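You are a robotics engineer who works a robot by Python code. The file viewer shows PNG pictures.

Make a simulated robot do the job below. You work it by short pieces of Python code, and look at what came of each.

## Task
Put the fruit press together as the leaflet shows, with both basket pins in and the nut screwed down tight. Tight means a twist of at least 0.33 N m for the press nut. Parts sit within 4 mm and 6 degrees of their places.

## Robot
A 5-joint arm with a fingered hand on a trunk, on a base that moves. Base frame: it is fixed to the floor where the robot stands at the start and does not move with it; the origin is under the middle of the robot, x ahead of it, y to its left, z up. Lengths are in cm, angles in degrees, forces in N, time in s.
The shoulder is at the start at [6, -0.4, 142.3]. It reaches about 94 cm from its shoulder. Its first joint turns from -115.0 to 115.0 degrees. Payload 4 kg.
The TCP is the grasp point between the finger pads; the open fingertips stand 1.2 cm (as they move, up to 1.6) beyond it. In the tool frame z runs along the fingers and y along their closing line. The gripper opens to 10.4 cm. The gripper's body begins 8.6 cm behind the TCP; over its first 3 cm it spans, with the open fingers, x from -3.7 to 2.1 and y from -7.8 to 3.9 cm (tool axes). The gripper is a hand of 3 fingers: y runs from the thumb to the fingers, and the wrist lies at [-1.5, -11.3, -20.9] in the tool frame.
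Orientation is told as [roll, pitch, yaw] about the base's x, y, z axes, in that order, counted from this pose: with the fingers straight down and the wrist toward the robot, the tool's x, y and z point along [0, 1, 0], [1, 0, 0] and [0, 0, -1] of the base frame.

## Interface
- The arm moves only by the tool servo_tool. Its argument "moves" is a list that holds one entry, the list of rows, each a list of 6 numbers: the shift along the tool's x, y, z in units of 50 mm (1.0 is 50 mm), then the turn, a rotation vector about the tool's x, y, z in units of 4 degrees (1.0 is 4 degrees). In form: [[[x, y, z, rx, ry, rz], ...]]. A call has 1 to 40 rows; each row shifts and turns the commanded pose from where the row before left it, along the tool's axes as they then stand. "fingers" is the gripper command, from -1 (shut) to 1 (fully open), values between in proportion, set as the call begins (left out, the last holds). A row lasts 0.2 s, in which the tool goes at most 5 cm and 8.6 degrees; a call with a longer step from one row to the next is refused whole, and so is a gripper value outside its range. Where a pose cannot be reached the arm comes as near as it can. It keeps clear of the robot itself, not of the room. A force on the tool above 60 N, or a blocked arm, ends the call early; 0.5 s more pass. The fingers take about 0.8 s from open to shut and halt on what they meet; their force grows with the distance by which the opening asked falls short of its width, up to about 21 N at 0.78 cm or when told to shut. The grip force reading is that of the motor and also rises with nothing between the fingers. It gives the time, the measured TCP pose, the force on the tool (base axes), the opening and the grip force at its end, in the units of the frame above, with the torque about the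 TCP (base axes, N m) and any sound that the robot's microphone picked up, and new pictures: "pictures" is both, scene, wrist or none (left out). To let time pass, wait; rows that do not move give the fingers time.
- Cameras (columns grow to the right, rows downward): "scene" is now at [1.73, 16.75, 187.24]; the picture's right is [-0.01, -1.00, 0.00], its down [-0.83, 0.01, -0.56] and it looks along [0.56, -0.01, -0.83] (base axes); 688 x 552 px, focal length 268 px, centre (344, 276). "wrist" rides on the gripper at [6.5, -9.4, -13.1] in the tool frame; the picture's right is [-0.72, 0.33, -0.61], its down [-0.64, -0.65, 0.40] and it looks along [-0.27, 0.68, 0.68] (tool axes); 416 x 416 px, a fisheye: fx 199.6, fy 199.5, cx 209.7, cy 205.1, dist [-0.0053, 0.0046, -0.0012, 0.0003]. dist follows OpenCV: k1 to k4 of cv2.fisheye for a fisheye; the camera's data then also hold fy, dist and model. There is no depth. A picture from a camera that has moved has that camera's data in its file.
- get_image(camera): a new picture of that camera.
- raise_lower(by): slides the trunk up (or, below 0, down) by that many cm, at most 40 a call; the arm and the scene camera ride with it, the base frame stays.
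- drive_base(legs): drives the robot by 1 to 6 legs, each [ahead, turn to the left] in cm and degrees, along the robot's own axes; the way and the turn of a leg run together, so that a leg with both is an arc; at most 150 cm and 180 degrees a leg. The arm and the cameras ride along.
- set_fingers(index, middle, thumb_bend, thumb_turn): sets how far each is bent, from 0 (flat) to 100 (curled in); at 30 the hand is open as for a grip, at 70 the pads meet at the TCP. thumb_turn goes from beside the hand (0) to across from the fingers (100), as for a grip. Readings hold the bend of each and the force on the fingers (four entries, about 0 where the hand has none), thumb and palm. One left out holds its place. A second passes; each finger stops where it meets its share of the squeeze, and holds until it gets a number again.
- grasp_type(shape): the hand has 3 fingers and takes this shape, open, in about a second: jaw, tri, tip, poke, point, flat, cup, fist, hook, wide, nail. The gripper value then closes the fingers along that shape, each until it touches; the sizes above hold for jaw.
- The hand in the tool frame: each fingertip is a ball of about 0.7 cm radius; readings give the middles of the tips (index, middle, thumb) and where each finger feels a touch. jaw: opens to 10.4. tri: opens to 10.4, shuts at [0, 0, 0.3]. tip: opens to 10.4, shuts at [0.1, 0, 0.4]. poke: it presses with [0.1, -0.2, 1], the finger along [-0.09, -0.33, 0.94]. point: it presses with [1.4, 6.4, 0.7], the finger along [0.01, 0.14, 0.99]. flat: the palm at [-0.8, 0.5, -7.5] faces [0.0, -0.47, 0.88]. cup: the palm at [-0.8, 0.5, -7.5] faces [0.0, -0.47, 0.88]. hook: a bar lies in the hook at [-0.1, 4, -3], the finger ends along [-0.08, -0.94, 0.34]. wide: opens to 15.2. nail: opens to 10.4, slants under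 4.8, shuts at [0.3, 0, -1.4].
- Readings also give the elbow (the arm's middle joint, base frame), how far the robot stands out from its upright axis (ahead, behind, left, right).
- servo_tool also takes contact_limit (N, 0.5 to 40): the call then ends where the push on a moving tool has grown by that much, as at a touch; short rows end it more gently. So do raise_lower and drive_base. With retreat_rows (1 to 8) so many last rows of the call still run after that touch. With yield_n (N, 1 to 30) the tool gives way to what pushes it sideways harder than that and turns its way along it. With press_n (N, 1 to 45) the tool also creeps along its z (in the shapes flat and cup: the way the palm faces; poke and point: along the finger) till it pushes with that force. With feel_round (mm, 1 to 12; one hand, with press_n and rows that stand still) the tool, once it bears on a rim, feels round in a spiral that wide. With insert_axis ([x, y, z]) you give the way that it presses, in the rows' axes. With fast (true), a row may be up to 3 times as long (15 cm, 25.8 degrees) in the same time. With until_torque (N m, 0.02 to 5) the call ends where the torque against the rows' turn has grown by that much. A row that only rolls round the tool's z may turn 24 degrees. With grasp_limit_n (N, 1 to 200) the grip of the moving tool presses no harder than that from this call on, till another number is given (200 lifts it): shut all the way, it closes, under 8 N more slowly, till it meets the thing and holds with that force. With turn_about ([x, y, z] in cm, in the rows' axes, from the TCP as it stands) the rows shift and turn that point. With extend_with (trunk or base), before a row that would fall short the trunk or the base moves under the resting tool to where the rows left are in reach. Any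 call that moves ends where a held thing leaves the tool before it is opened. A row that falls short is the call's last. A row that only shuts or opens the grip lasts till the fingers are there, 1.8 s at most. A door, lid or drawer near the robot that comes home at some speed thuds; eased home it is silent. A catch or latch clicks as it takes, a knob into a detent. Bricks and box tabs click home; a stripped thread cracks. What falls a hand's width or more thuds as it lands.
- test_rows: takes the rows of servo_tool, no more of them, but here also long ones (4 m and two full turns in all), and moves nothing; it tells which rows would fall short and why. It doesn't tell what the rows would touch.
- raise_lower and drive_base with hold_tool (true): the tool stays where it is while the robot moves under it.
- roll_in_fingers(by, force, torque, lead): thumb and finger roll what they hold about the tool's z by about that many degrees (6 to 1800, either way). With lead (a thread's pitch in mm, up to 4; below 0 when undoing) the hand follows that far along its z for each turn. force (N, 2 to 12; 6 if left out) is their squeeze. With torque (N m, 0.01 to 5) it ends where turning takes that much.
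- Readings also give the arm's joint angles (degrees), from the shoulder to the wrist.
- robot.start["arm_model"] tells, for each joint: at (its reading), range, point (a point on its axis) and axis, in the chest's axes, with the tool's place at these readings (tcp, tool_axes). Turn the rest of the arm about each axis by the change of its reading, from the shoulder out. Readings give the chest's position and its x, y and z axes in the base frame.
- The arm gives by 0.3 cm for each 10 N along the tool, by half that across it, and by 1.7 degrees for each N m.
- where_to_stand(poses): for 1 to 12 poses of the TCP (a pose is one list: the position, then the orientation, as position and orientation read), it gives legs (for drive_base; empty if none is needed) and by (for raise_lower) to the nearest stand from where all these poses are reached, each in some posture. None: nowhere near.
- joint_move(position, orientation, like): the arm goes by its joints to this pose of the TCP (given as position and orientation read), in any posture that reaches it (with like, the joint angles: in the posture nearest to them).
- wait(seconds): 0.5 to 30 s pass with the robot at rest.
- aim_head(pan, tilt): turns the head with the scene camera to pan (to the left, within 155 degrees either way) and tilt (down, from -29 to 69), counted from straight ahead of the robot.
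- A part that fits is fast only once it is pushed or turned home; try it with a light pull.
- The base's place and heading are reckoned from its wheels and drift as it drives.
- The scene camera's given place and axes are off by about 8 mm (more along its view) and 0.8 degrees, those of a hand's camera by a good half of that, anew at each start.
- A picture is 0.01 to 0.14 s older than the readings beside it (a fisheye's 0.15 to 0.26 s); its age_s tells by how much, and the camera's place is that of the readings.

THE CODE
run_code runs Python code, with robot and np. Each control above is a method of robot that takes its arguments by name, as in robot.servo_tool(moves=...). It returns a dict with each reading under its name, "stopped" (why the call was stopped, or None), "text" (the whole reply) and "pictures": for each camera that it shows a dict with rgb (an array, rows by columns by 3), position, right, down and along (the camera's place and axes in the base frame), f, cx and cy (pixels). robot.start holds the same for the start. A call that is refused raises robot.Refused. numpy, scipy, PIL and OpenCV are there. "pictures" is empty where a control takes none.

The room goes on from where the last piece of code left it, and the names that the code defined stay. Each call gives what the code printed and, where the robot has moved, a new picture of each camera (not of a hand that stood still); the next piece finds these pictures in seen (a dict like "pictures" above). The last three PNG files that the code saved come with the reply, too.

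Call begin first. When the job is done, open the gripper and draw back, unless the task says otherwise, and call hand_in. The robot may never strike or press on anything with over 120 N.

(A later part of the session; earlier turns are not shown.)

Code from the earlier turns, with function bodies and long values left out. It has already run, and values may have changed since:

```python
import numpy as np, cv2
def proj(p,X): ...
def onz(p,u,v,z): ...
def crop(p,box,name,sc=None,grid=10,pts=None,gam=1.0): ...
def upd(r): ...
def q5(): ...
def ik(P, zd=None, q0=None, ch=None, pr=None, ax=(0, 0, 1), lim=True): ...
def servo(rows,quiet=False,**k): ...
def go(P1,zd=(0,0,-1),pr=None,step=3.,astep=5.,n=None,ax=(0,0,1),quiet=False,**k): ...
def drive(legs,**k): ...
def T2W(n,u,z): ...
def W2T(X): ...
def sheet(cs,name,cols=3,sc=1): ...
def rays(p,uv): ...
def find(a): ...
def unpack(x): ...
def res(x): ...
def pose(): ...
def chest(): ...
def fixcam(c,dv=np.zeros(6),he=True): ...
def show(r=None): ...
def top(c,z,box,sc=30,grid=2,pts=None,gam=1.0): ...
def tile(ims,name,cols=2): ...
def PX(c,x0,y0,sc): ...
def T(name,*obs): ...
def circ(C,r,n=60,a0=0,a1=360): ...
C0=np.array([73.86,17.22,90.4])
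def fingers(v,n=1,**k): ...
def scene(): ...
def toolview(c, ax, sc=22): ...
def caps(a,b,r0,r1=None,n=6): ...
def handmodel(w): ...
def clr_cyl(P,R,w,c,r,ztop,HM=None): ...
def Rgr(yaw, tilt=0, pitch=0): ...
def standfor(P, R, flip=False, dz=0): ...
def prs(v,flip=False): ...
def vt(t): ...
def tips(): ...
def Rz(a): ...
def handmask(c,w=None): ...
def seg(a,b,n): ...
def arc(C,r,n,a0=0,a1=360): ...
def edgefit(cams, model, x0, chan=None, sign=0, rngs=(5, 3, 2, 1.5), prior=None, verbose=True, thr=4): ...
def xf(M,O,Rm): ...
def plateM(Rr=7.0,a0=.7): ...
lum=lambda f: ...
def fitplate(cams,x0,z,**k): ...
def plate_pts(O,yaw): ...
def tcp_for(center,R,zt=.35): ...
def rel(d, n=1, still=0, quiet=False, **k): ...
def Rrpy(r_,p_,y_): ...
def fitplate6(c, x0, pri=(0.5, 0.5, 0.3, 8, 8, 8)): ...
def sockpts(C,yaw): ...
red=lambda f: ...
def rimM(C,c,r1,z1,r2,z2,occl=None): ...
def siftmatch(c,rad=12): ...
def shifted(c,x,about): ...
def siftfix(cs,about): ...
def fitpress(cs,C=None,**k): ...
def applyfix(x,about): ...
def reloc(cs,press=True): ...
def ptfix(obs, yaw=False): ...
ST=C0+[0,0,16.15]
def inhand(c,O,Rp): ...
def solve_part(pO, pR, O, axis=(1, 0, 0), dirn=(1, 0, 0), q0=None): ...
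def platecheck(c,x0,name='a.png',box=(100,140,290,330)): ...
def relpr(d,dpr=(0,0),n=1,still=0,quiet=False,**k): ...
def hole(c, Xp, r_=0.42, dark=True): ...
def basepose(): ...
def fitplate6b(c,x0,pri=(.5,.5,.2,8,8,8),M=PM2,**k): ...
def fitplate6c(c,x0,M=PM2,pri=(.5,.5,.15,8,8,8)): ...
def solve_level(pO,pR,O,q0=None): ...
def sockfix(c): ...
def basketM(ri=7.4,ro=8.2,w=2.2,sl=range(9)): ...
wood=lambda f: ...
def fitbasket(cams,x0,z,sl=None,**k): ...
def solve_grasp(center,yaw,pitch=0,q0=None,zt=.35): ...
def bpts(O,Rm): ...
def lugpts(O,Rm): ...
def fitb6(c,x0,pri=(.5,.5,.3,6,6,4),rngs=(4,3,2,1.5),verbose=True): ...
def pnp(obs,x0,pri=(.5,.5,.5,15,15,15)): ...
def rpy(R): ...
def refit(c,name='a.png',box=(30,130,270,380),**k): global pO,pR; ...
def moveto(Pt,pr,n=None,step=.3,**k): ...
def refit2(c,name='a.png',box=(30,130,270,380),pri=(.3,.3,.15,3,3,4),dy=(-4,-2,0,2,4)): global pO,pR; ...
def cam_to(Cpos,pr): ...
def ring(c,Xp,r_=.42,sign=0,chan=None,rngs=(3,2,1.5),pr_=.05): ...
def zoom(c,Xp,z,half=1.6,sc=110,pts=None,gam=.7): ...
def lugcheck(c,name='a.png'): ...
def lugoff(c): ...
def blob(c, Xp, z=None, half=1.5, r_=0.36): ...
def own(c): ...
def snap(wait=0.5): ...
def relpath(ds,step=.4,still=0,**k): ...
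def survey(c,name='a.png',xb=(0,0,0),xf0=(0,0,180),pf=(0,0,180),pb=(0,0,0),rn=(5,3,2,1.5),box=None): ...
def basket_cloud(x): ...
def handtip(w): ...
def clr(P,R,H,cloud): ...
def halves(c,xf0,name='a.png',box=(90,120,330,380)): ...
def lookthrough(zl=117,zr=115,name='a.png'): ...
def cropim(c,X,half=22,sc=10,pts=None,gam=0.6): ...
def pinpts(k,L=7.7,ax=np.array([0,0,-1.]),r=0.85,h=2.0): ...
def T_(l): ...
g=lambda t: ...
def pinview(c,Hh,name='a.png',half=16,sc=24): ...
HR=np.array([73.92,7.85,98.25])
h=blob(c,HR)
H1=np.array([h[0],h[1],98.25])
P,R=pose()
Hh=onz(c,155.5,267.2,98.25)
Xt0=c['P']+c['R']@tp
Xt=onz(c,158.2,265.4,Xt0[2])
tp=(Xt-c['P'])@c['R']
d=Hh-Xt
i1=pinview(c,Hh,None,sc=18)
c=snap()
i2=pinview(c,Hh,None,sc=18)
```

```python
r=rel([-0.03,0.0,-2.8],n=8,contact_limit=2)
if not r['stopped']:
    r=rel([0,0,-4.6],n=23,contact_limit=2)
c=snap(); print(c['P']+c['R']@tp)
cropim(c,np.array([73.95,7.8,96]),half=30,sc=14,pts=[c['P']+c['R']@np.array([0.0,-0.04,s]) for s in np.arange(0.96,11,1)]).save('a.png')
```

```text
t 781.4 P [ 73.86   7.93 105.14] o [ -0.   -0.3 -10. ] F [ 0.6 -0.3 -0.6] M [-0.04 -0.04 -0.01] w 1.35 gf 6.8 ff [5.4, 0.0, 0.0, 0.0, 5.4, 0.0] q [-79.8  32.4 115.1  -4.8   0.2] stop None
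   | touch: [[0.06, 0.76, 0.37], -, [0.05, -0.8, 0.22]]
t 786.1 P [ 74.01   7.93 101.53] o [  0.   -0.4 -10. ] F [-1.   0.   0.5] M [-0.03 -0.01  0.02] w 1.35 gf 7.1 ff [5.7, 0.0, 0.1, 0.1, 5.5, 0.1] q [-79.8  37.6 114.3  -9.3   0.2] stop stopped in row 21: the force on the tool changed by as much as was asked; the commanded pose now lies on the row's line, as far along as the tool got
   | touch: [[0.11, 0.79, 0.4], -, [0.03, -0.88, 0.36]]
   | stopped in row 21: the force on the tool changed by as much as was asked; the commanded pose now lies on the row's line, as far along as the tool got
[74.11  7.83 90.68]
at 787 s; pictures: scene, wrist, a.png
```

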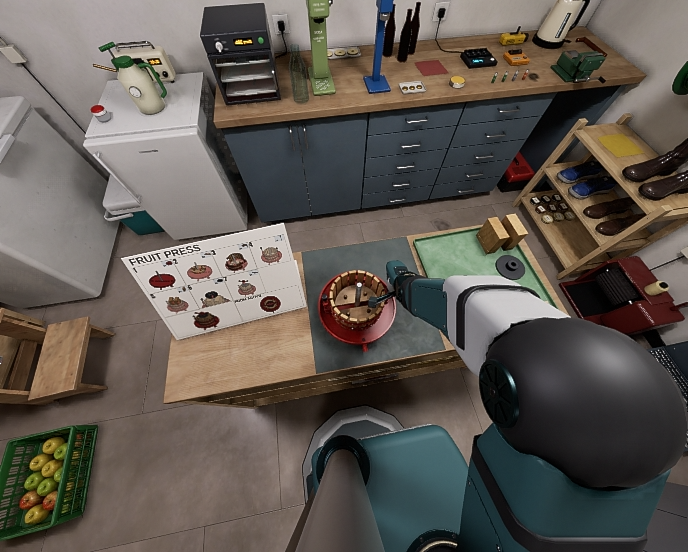

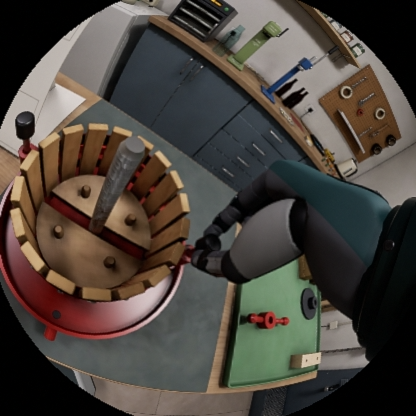

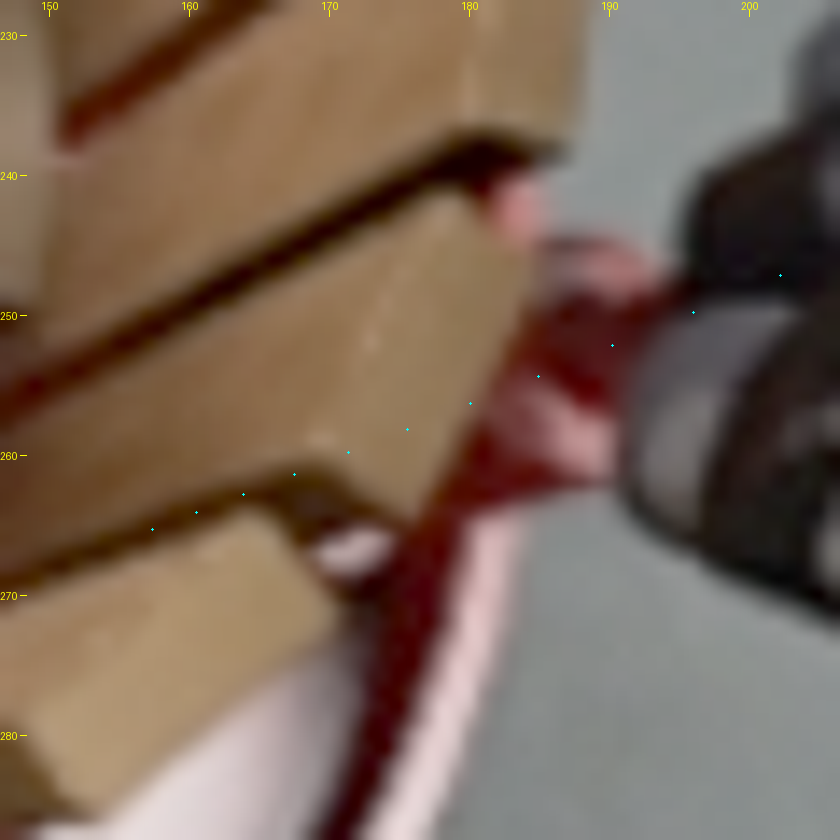

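```python
r=rel([0,0,-0.6],n=8,contact_limit=3.5)
print(pose()[0][2]-11.1)
fingers(-0.35,n=3)
rel([0,0,7.0],n=6,quiet=True)
go([73,-9,106],pr=(143,0),quiet=True)
c=snap()
cropim(c,np.array([73.9,7.8,96]),half=45,sc=10,pts=pinpts(np.array([73.95,7.8,101.85]),h=1.5,L=11.4)).save('b.png')
go([76,-5,114],pr=(143,0),quiet=True)
go([81,10,112],pr=(150,0),quiet=True)
c=snap(); r=survey(c,xf0=(0.08,0.18,180),rn=(3,2,1.5)); print(r)
```

```text
t 787.8 P [ 73.98   7.93 101.52] o [  0.   -0.4 -10. ] F [-0.2 -0.2  2. ] M [-0.01 -0.04 -0.03] w 1.35 gf 7.0 ff [5.9, 0.0, 0.1, 0.1, 5.7, 0.0] q [-79.8  37.6 114.4  -9.3   0.2] stop stopped in row 4: the force on the tool changed by as much as was asked; the commanded pose now lies on the row's line, as far along as the tool got
   | touch: [[0.15, 0.74, 0.51], -, [0.01, -0.95, 0.26]]
   | stopped in row 4: the force on the tool changed by as much as was asked; the commanded pose now lies on the row's line, as far along as the tool got
90.42
press [ 0.04 -0.05]
back half [0.05 0.16] 0.2
front half [0.05 0.14] 180.2
front plate [0.06 0.11] 180.3
back plate [-0.16 -0.03] 0.2
[array([73.96, 17.33,  0.24]), array([ 73.96,  17.31, 180.21]), array([ 73.96,  17.28, 180.32]), array([73.75, 17.14,  0.21])]
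at 798 s; pictures: scene, wrist, b.png, a.png
```

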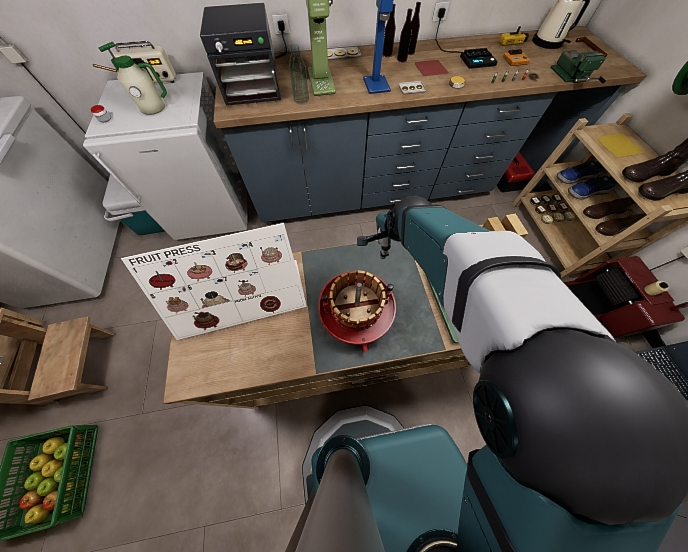

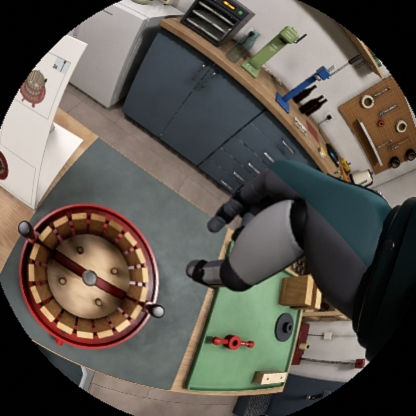

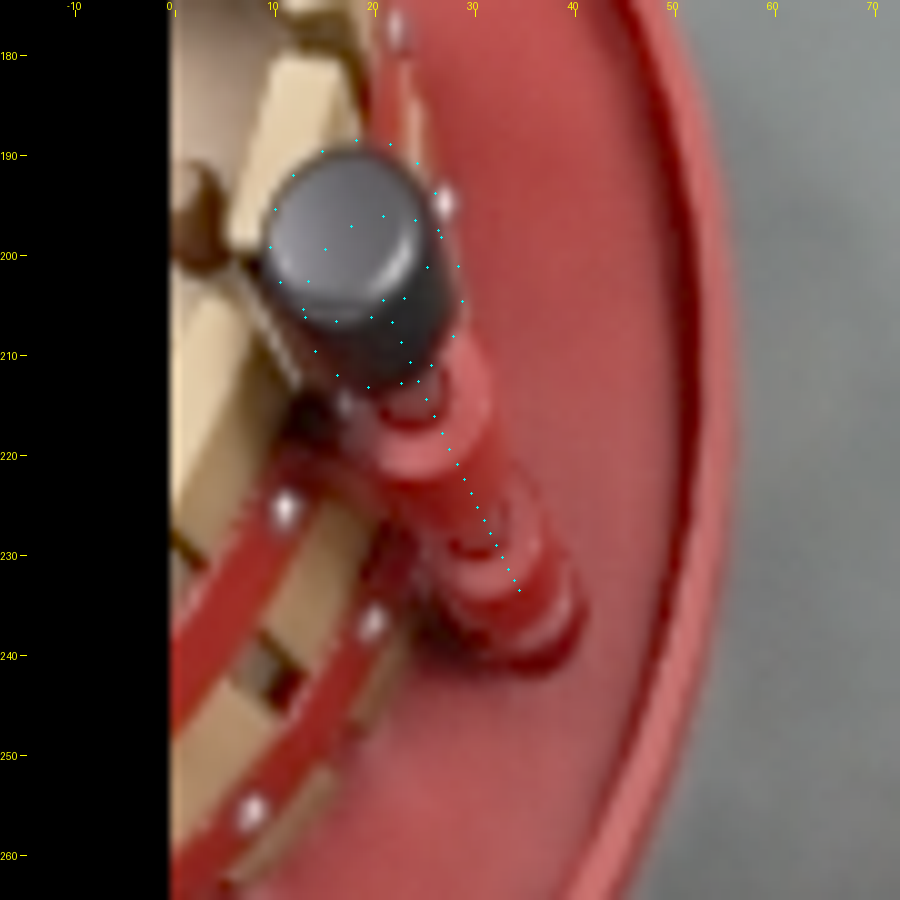

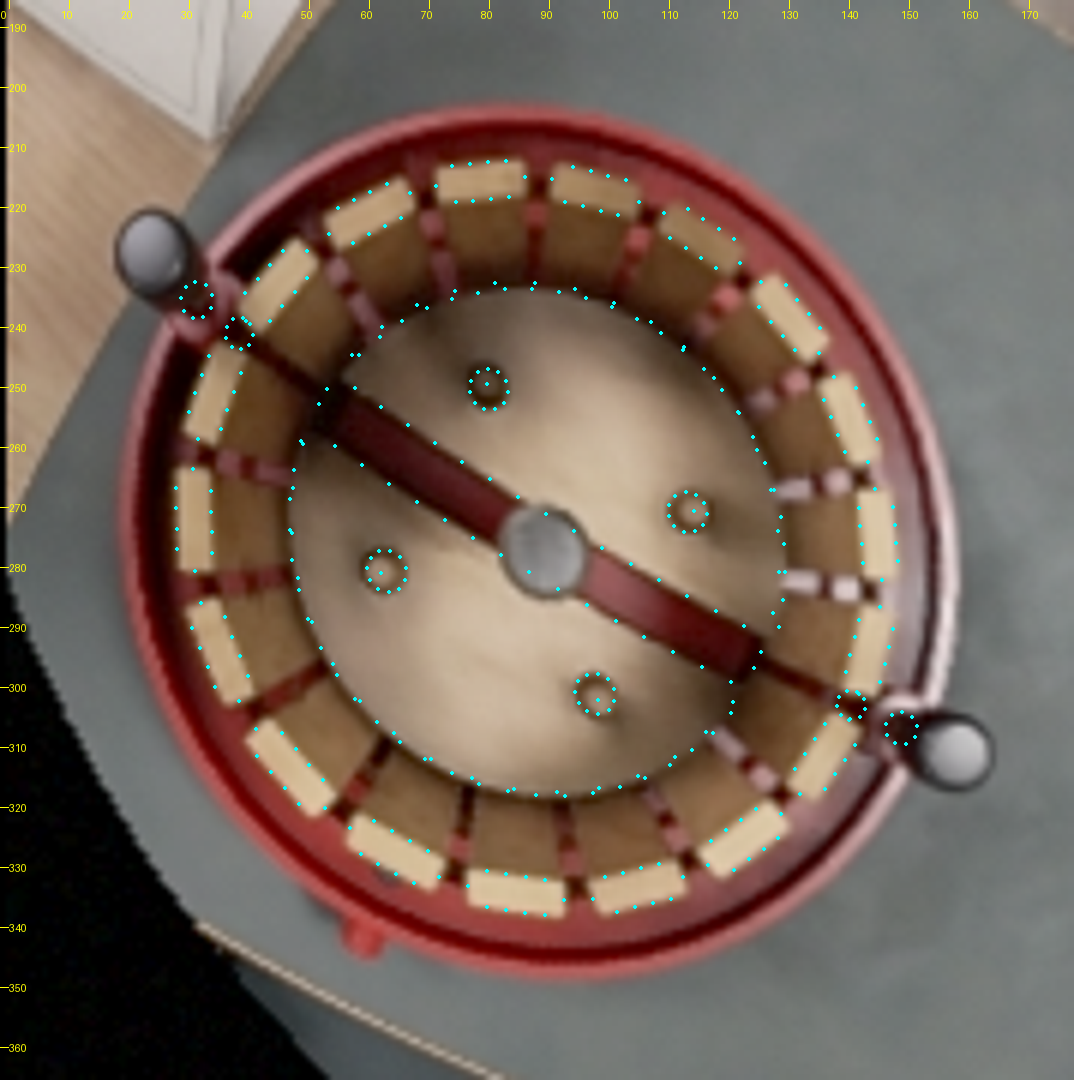

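```python
print(basepose())
go([80,6,116],pr=(143,0),quiet=True)
upd(robot.grasp_type(shape='tri'))
r=drive([[39,0]])
print(basepose(),pose()[0],q5())
c=snap()
try: print(reloc([c],press=False))
except Exception as e: print('reloc',e)
print(basepose(),pose()[0])
```

```text
[ 19.28  21.98 -89.66]
t 802.2 P [ 80.69 -32.   115.89] o [  0.    0.1 -10. ] F [0.5 0.  0. ] M [ 0.   -0.02 -0.06] w 9.91 gf 0.1 ff [0.0, 0.1, 0.0, 0.0, 0.0, 0.0] q [-79.1  28.8  98.2  16.1   0.1] stop None
base [25.59, -9.84, -70.2] out [28.6, 28.6, 68.2, 32.6]
[ 19.83 -16.62 -88.86] [ 80.69 -32.   115.89] [-79.1  28.8  98.2  16.1   0.1]
sift [ 0.35 -0.4  -0.78] n [325] near 26 med 0.3
fix [ 0.35 -0.4  -0.78]
[{'position': array([ 72.44, -24.27, 128.94]), 'right': array([ 0.19, -0.77,  0.61]), 'down': array([-0.76, -0.51, -0.4 ]), 'along': array([ 0.62, -0.39, -0.68]), 'f': 199.6, 'cx': 209.7, 'cy': 205.1, 'fy': 199.5, 'dist': array([-0.01,  0.  , -0.  ,  0.  ]), 'model': 'fisheye', 'age_s': 0.231, 'rgb': array([[[0, 1, 0],
        [0, 0, 0],
        [1, 1, 1],
        ...,
        [0, 2, 1],
        [0, 0, 0],
        [1, 2, 1]],

       [[0, 1, 0],
        [0, 0, 0],
        [0, 0, 0],
        ...,
        [0, 0, 0],
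        [0, 0, 0],
        [0, 0, 0]],

       [[0, 0, 0],
        [0, 0, 0],
        [0, 0, 0],
        ...,
        [0, 0, 0],
        [0, 0, 0],
        [0, 0, 0]],

       ...,

       [[0, 0, 0],
        [0, 0, 0],
        [0, 0, 0],
        ...,
        [0, 1, 0],
        [0, 0, 0],
        [0, 1, 1]],

       [[0, 0, 0],
        [0, 0, 0],
        [0, 0, 0],
        ...,
        [0, 0, 0],
        [0, 0, 0],
        [0, 0, 0]],

       [[0, 1, 0],
        [0, 0, 0],
        [0, 0, 0],
        ...,
        [0, 1, 1],
        [0, 0, 0],
        [0, 2, 0]]], shape=(416, 416, 3), dtype=uint8), 'P': array([ 80.4 , -32.5 , 115.92]), 'R': array([[ 0.18,  0.98, -0.  ],
       [ 0.98, -0.18,  0.  ],
       [ 0.  , -0.  , -1.  ]]), 'q': array([-79. ,  28.8,  98.2,  16.1,   0.1]), 'w': 9.91, 'tips': array([[ 86.61, -32.09, 115.6 ],
       [ 86.38, -33.92, 115.46],
       [ 74.84, -31.01, 115.75]])}]
[ 19.73 -16.27 -89.74] [ 80.39 -32.63 116.07]
at 803 s; pictures: scene, wrist
```

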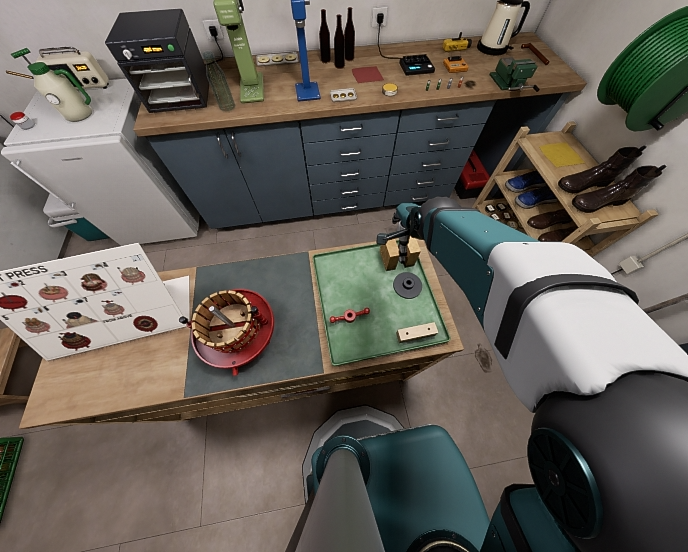

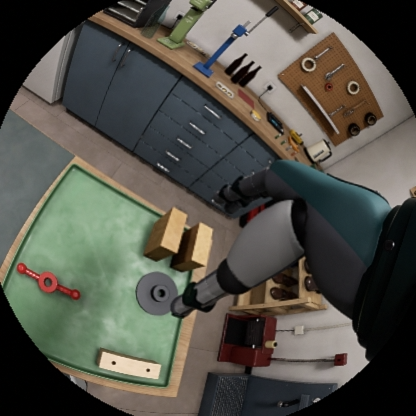

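```python
BV=[]
for P,pr in (([92,-38,107],(143,0)),([92,-47,107],(148,0)),([86,-33,104],(143,0))):
    q,e=ik(np.array(P,float),pr=pr); print(q,e)
    go(P,pr=pr,quiet=True); BV.append(snap())
def boxpts(x,L=9.0,W=3.55,H=10,n=10,bottom=True):
    # x=(n,u,ztop,yaw)
    R=Rz(x[3]); O=np.array(x[:3],float)
    cs=[np.array([a*L/2,b*W/2,0]) for a,b in ((1,1),(1,-1),(-1,-1),(-1,1))]
    pts=[]
    for i in range(4):
        a,b=cs[i],cs[(i+1)%4]
        for t in np.linspace(0,1,n,endpoint=False):
            pts.append(a+(b-a)*t)
            if bottom: pts.append(a+(b-a)*t-[0,0,H])
            if bottom: pts.append(a-[0,0,H*t])
    return [O+R@p for p in pts]
B1=[91.7,-36.3,96.3,2.2];B2=[91.9,-43.25,96.3,2.2]
tile([cropim(c,np.array([91.8,-39.7,92]),half=64,sc=5,pts=boxpts(B1)+boxpts(B2),gam=0.8) for c in BV],'a.png',cols=2)
```

```text
[-76.69  56.35  64.76  21.89   0.  ] 6.589683876082623e-12
[-70.07  65.45  45.38  37.17   0.  ] 5.172850018425385e-14
[-79.65  48.41  85.83   8.76  -0.  ] 4.263256414560601e-14
at 809 s; pictures: scene, wrist, a.png
```

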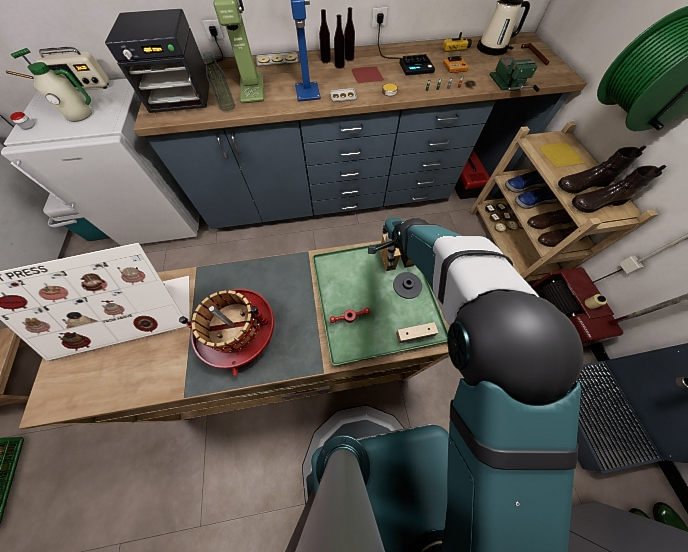

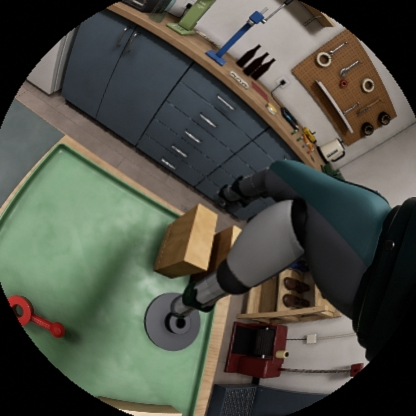

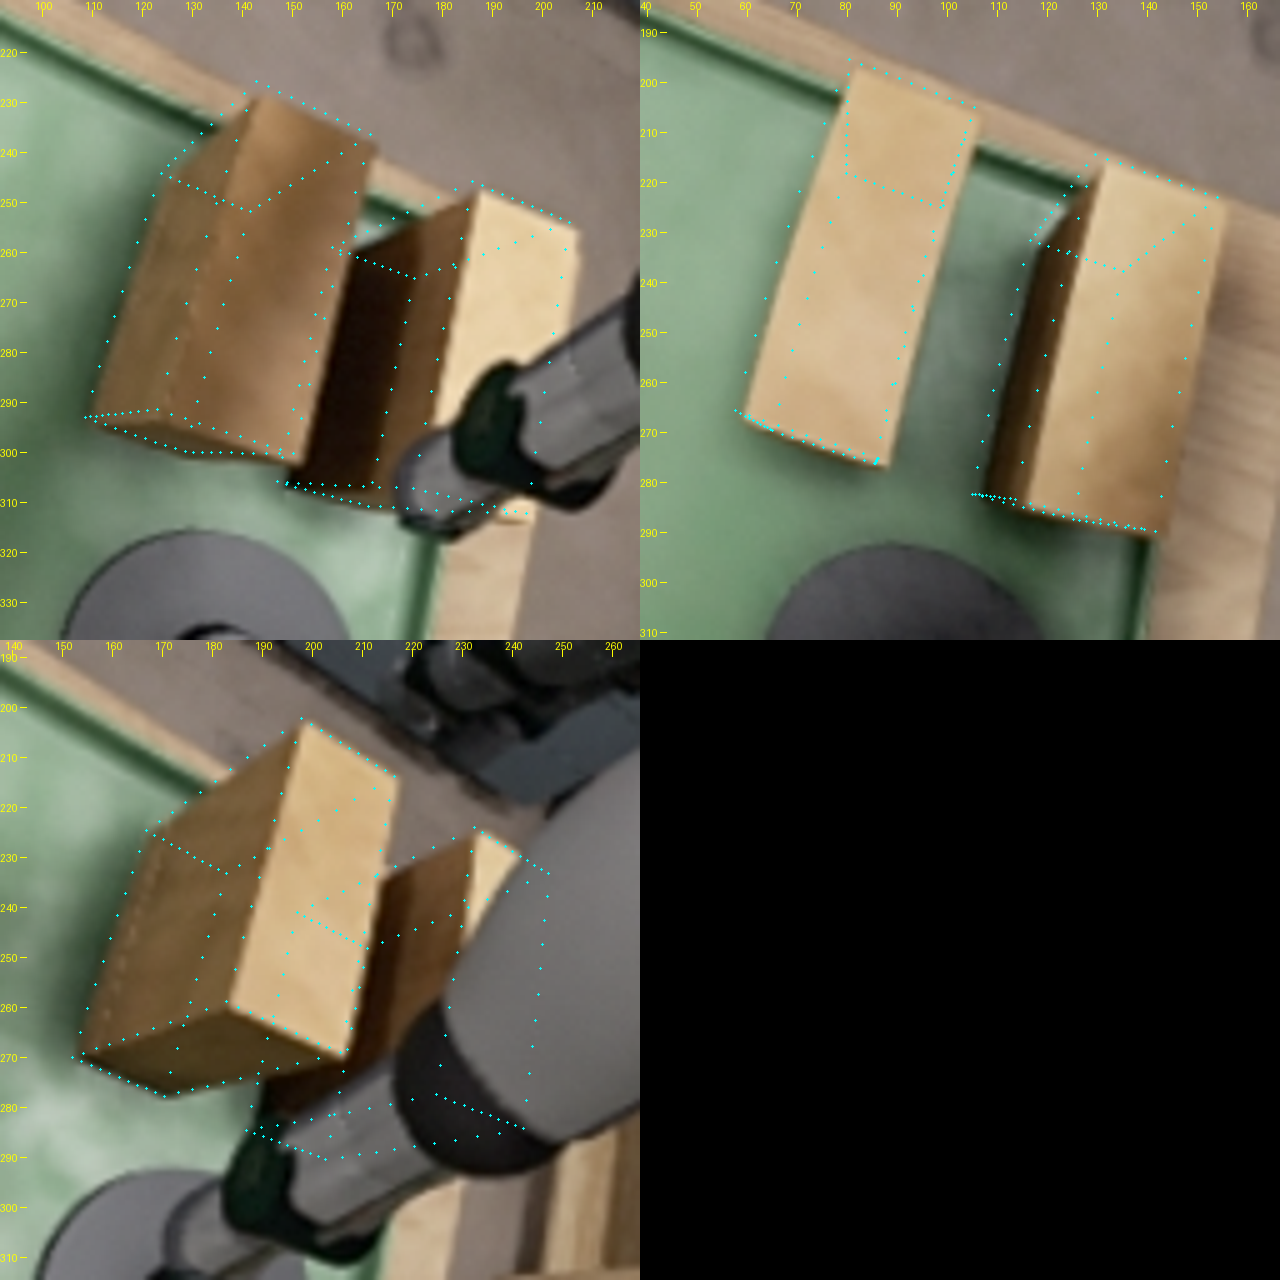

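```python
from scipy.optimize import least_squares
CN={'FL':(1,1,0),'FR':(1,-1,0),'NR':(-1,-1,0),'NL':(-1,1,0),'bNL':(-1,1,1),'bFL':(1,1,1),'bNR':(-1,-1,1)}
o1=[(0,'FL',143.0,229.0),(0,'FR',167,238.7),(0,'NR',151.3,302.2),(0,'NL',124.5,294.2),(0,'bNL',109.7,294.5),(0,'bFL',124.3,245.5),
(1,'FL',81.8,197.3),(1,'FR',106.8,206.5),(1,'NR',88.3,277),(1,'NL',59.6,267.8),
(2,'FL',198,203.3),(2,'FR',217.3,214),(2,'NR',206.6,270.2),(2,'NL',182.8,259.8),(2,'bNL',152.8,270.3),(2,'bNR',170.5,278.2)]
o2=[(0,'FL',187.3,248),(0,'FR',207.3,256),(0,'bNL',148.6,307.5),(1,'FL',131.2,216.5),(1,'FR',156,224.5),(1,'NR',143.8,291),(1,'NL',115.5,286),(1,'bNL',106.8,284),(2,'FL',232.8,224.8)]
def res(x):
    out=[]
    L,W,H,zt=x[6:10]
    for ob,b in ((o1,x[0:3]),(o2,x[3:6])):
        for i,k,u,v in ob:
            s=CN[k]; X=np.array([b[0],b[1],zt])+Rz(b[2])@np.array([s[0]*L/2,s[1]*W/2,-s[2]*H])
            if i>0: X=X+x[10+3*(i-1):13+3*(i-1)]
            out+=list(proj(BV[i],X)-[u,v])
    return np.r_[out,x[10:]/0.12*0.4]
s=least_squares(res,[91.7,-36.3,2.2,91.9,-43.25,2.2,9,3.55,10,96.3]+[0]*6); print(s.x,np.abs(s.fun).max(),s.fun.std())
B1=[s.x[0],s.x[1],s.x[9],s.x[2]];B2=[s.x[3],s.x[4],s.x[9],s.x[5]]
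for B in (B1,B2):
    print(solve_grasp(np.array([B[0],B[1],B[2]-1.3]),B[3]))
```

```text
[ 91.47 -36.55   2.37  91.68 -43.56   2.36   9.     3.57   9.89  96.27   0.08  -0.01   0.     0.13   0.16   0.05] 0.9029835797618944 0.3293464511548036
q [-78.57  67.14  64.64   9.99 -16.97] P [ 91.47 -36.48  95.31] o [-10.41  -0.     2.37] res 0.001
(array([ 91.47, -36.48,  95.31]), (np.float64(141.761910333094), np.float64(-16.973108141475333)), array([[-0.04,  1.  ,  0.01],
       [ 0.98,  0.04, -0.18],
       [-0.18, -0.  , -0.98]]))
q [-73.68  70.02  58.95  11.67 -23.24] P [ 91.67 -43.47  95.31] o [-14.49  -0.     2.36] res 0.001
(array([ 91.67, -43.47,  95.31]), (np.float64(140.6409603961978), np.float64(-23.238228107711052)), array([[-0.04,  1.  ,  0.01],
       [ 0.97,  0.04, -0.25],
       [-0.25, -0.  , -0.97]]))
at 809 s; pictures: none, as the robot has not moved
```

```python
B1[0]+=0.05;B2[0]+=0.05;B1[1]+=0.04;B2[1]+=0.04
B=B2
Pg,prg,Rg=solve_grasp(np.array([B[0],B[1],B[2]-1.2]),B[3])
go([88,-40,105],pr=prg,quiet=True)
go(Pg+[0,0,4],pr=prg,quiet=True)
c=snap()
BP=lambda x: boxpts(x,W=3.57,H=9.9)
cropim(c,np.array(B[:3])-[0,0,2],half=70,sc=7,pts=BP(B)+list(c['tips']),gam=0.8).save('a.png')
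print((c['tips']-B[:3])@Rz(B[3]))
```

```text
q [-73.72  69.98  58.86  11.82 -23.19] P [ 91.72 -43.43  95.41] o [-14.46  -0.     2.36] res 0.001
[[ 5.96  1.08  2.59]
 [ 6.05 -0.74  2.92]
 [-5.82  0.17  2.92]]
at 812 s; pictures: scene, wrist, a.png
```

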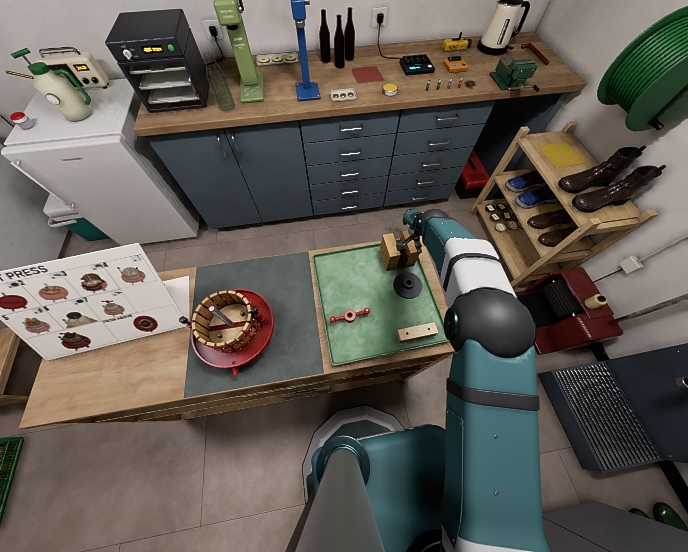

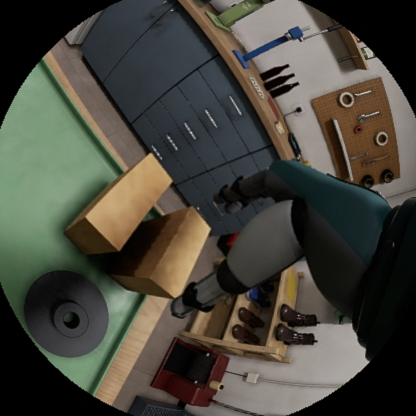

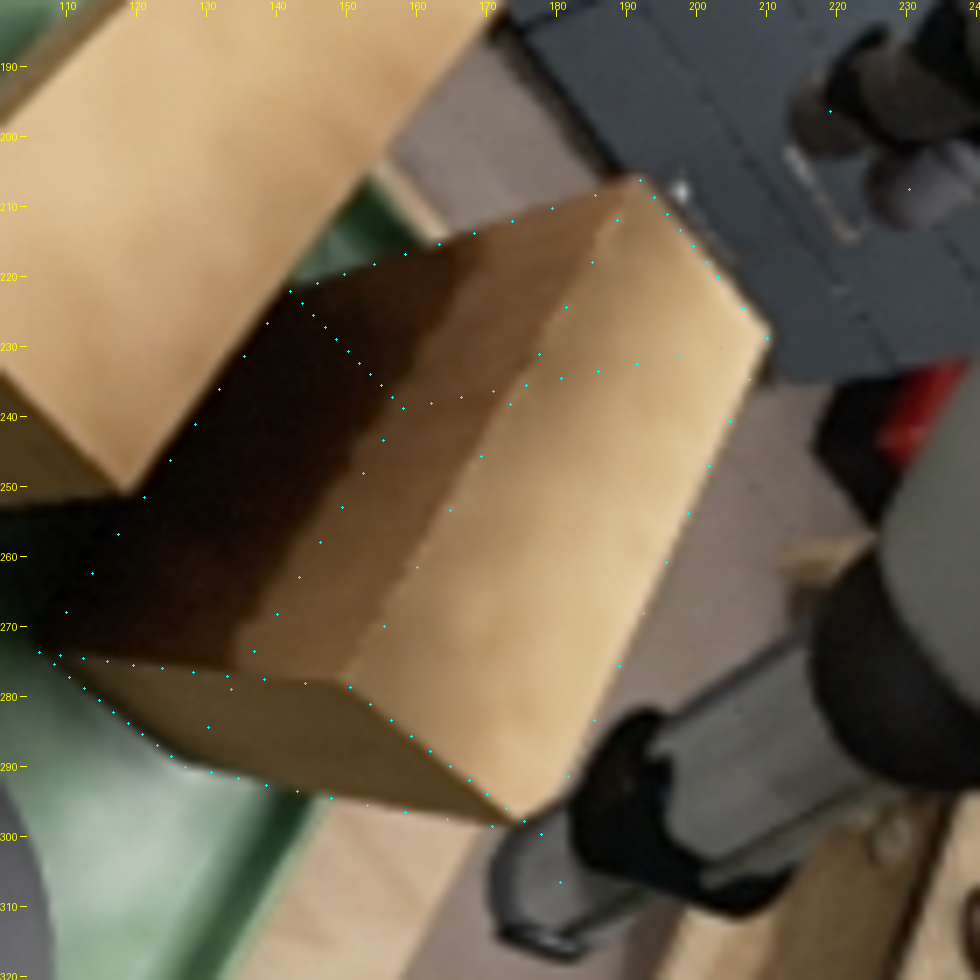

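```python
r=rel([-0.04,-0.08,-4.05],n=8,still=1,contact_limit=3)
print((tips()-B[:3])@Rz(B[3]))
if not r['stopped']:
    r=servo([[0]*6]*3,fingers=-1,grasp_limit_n=7)
    r=servo([[0]*6]*4,fingers=-1,grasp_limit_n=200)
    cG=snap(); print((cG['tips']-B[:3])@Rz(B[3]))
    r=rel([0,0,3],n=6,still=3)
    c=snap()
    pO,pR=inhand(cG,np.array(B[:3]),Rz(B[3]))
    Bh=lambda c: [c['P']+c['R']@(pO+pR@p) for p in BP([0,0,0,0])]
    tile([cropim(c_,c_['P']-[0,0,2],half=70,sc=5,pts=Bh(c_)+list(c_['tips']),gam=0.8) for c_ in (cG,c)],'a.png')
```

```text
t 814.8 P [ 91.67 -43.48  95.27] o [-14.6  -0.4   2.4] F [ 1.5 -0.1  0.2] M [ 0.01 -0.03 -0.01] w 9.94 gf 0.1 ff [0.9, 0.1, 0.0, 0.0, 0.0, 0.1] q [-73.6  69.7  59.7  10.9 -23.3] stop None
   | touch: [[1.02, 4.49, -1.46], -, -]
[[ 5.89  0.82 -1.44]
 [ 5.85 -0.95 -1.16]
 [-6.02 -0.03 -1.19]]
t 816.2 P [ 91.62 -43.5   95.26] o [-14.6  -0.3   2.4] F [-0.6 -0.4  0.3] M [-0.02 -0.09 -0.03] w 9.0 gf 7.3 ff [2.1, 3.7, 0.0, 0.0, 6.4, 0.1] q [-73.6  69.7  59.7  10.9 -23.4] stop None
   | mean force: [-0.08, 0.1, 0.67]
   | touch: [[1.01, 4.66, -1.37], [-0.9, 4.58, 0.35], [0.07, -4.38, -1.12]]
t 817.7 P [ 91.64 -43.48  95.28] o [-14.7  -0.5   2.3] F [0.9 0.  0.7] M [ 0.02 -0.2   0.01] w 8.84 gf 21.5 ff [12.9, 11.4, 0.0, 0.0, 23.1, 0.1] q [-73.6  69.6  60.1  10.4 -23.3] stop None
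   | mean force: [0.11, -0.22, 0.82]
   | touch: [[1.04, 4.58, -1.38], [-0.93, 4.56, 0.37], [0.0, -4.36, -0.63]]
[[ 5.45  0.99 -1.41]
 [ 4.94 -0.76 -0.97]
 [-5.02  0.16 -1.14]]
t 820.5 P [ 91.57 -43.57  98.26] o [-14.7  -0.2   2.4] F [-0.8 -0.1 -2.4] M [ 0.   -0.02 -0.01] w 8.89 gf 21.4 ff [13.2, 10.5, 0.0, 0.1, 23.9, 0.0] q [-73.5  66.2  61.5  12.7 -23.4] stop None
   | mean force: [-0.13, 0.02, -2.15]
   | touch: [[0.98, 4.53, -1.32], [-0.88, 4.44, 0.42], [-0.04, -4.45, -0.84]]
at 821 s; pictures: scene, wrist, a.png
```

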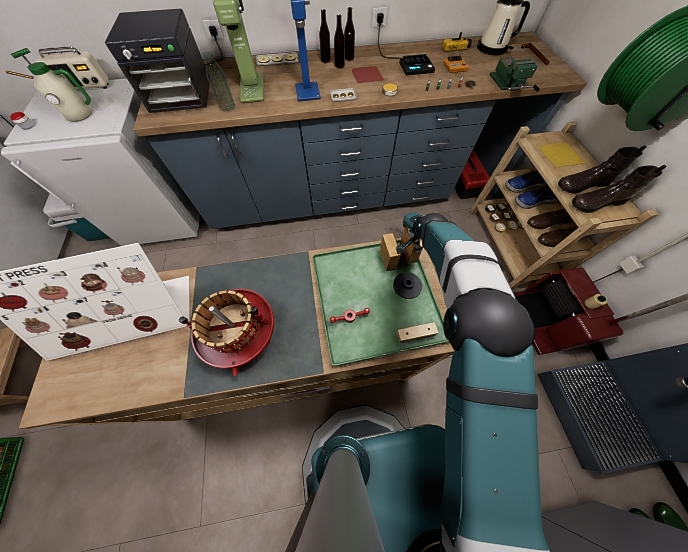

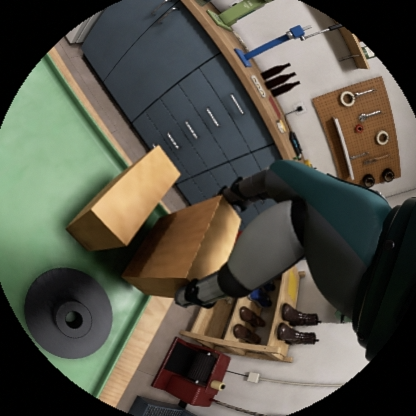

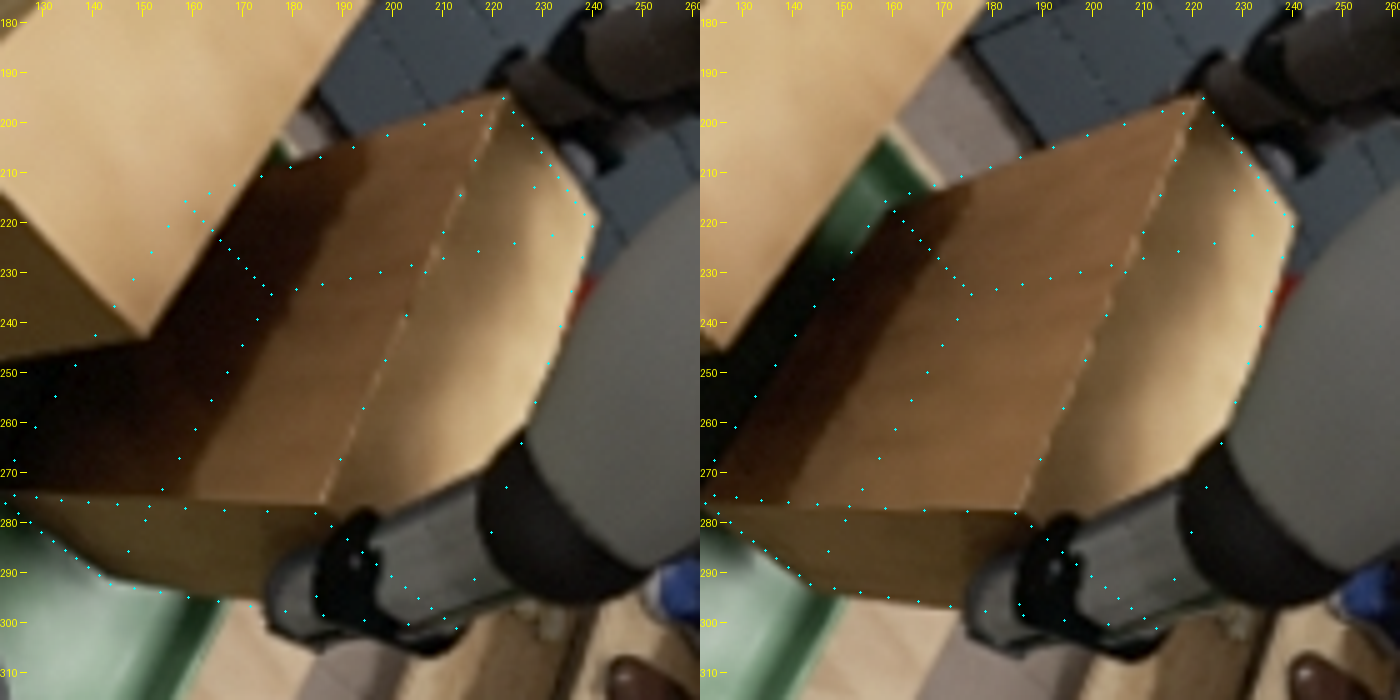

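```python
OT=np.array([73.88,17.27-3.2,102.1])
Rt=Rz(0.)@pR.T; Pt=OT-Rt@pO
print(Pt,standfor(Pt,Rt))
go(pose()[0]+[0,0,9],pr=prg,quiet=True)
go([86,-41.5,116],pr=prg,quiet=True)
go([72,-38,119],pr=prg)
```

```text
[ 73.81  14.28 101.26] (array([-71.23,  39.91, 110.85, -10.65, -23.19, -55.1 ]), np.float64(0.0))
t 825.1 P [ 71.89 -38.14 118.9 ] o [-14.7   0.    2.2] F [ 0.5 -0.3 -2.1] M [ 0.03 -0.01 -0.01] w 9.05 gf 21.0 ff [11.2, 11.1, 0.1, 0.0, 23.1, 0.0] q [-73.3  15.4 113.8  11.4 -23.5] stop None
   | touch: [[1.03, 4.51, -1.24], [-0.85, 4.5, 0.4], [-0.07, -4.47, -0.82]]
at 825 s; pictures: scene, wrist
```

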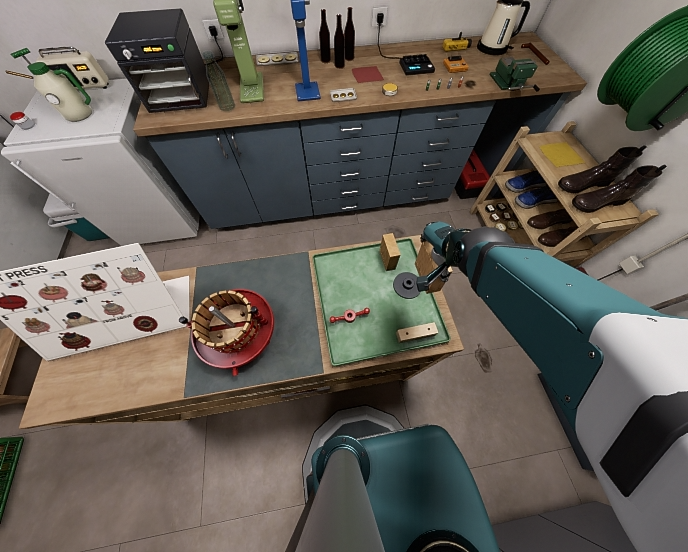

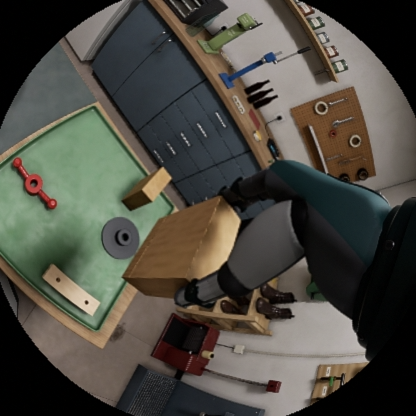

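```python
go([72,-46,119],pr=prg,quiet=True)
r=drive([[-55.1,0]])
print(basepose(),pose()[0],q5())
c=snap()
_=reloc([c],press=False)
print(basepose(),pose()[0])
c=snap()
crop(c,(0,150,220,400),'a.png',sc=5,pts=list(circ(C0+[0,0,1.65],11.5,40))+[C0+[a*3,b*3.2,3.4] for a in(1,-1) for b in (1,-1)]+[ST])
```

```text
t 830.0 P [ 71.59   9.58 119.02] o [-14.2   0.2  -5.2] F [ 0.5 -0.9 -3. ] M [ 0.03 -0.   -0.01] w 8.98 gf 21.0 ff [12.1, 10.6, 0.0, 0.0, 23.4, 0.0] q [-65.6  19.5 107.5  13.9 -23. ] stop None
   | touch: [[1.02, 4.59, -1.22], [-0.91, 4.53, 0.36], [0.06, -4.31, -0.59]]
base [6.67, 41.7, -69.7] out [32.1, 28.6, 59.6, 32.6]
[ 19.05  38.61 -89.14] [ 71.59   9.58 119.02] [-65.6  19.5 107.5  13.9 -23. ]
sift [ 0.36  0.14 -0.28] n [145] near 5 med 0.48
fix [ 0.36  0.14 -0.28]
[ 19.5   38.99 -89.41] [ 71.77   9.78 119.04]
Traceback (most recent call last):
  File "code131", line 8, in <module>
    crop(c,(0,150,220,400),'a.png',sc=5,pts=list(circ(C0+[0,0,1.65],11.5,40))+[C0+[a*3,b*3.2,3.4] for a in(1,-1) for b in (1,-1)]+[ST])
    ~~~~^^^^^^^^^^^^^^^^^^^^^^^^^^^^^^^^^^^^^^^^^^^^^^^^^^^^^^^^^^^^^^^^^^^^^^^^^^^^^^^^^^^^^^^^^^^^^^^^^^^^^^^^^^^^^^^^^^^^^^^^^^^^^^^
ValueError: cannot reshape array of size 135 into shape (2)
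at 831 s; pictures: scene, wrist
```

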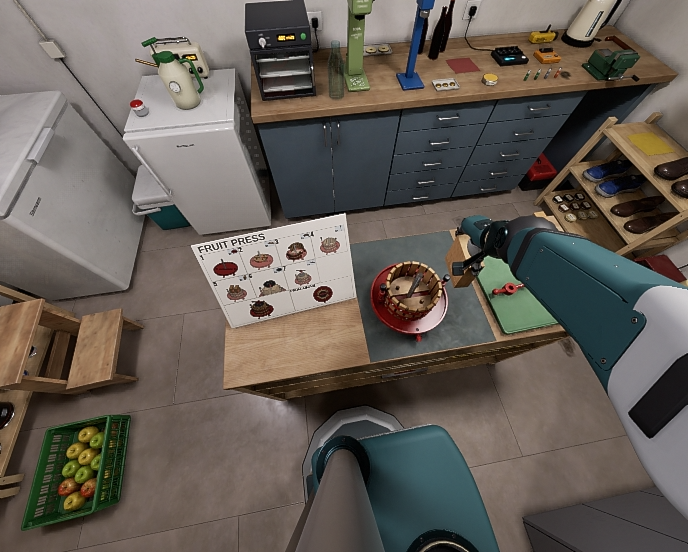

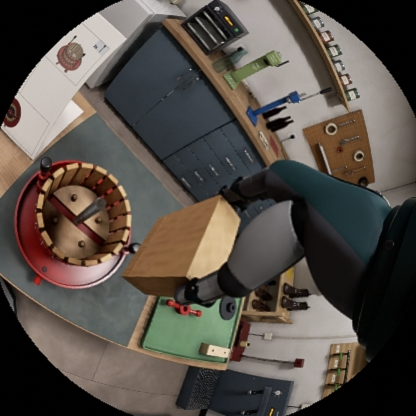

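```python
go([80,8,116.5],pr=(141.5,-23.2),quiet=True)
c=snap(); r=survey(c,xf0=(0.05,0.14,180.2),xb=(0.05,0.16,0.2),pf=(0.06,0.11,180.3),pb=(-0.16,-0.03,0.2),rn=(5,3,2,1.5)); print(r)
cS=c
cropim(c,c['P']-[0,0,3],half=70,sc=7,pts=Bh(c)+list(c['tips']),gam=0.8).save('b.png')
```

```text
press [0.23 0.08]
back half [0.05 0.13] -0.3
front half [0.04 0.11] 179.9
front plate [0.06 0.08] 179.6
back plate [-0.16 -0.06] -0.4
[array([74.14, 17.44, -0.28]), array([ 74.13,  17.42, 179.85]), array([ 74.15,  17.38, 179.63]), array([73.93, 17.24, -0.37])]
at 833 s; pictures: scene, wrist, a.png, b.png
```

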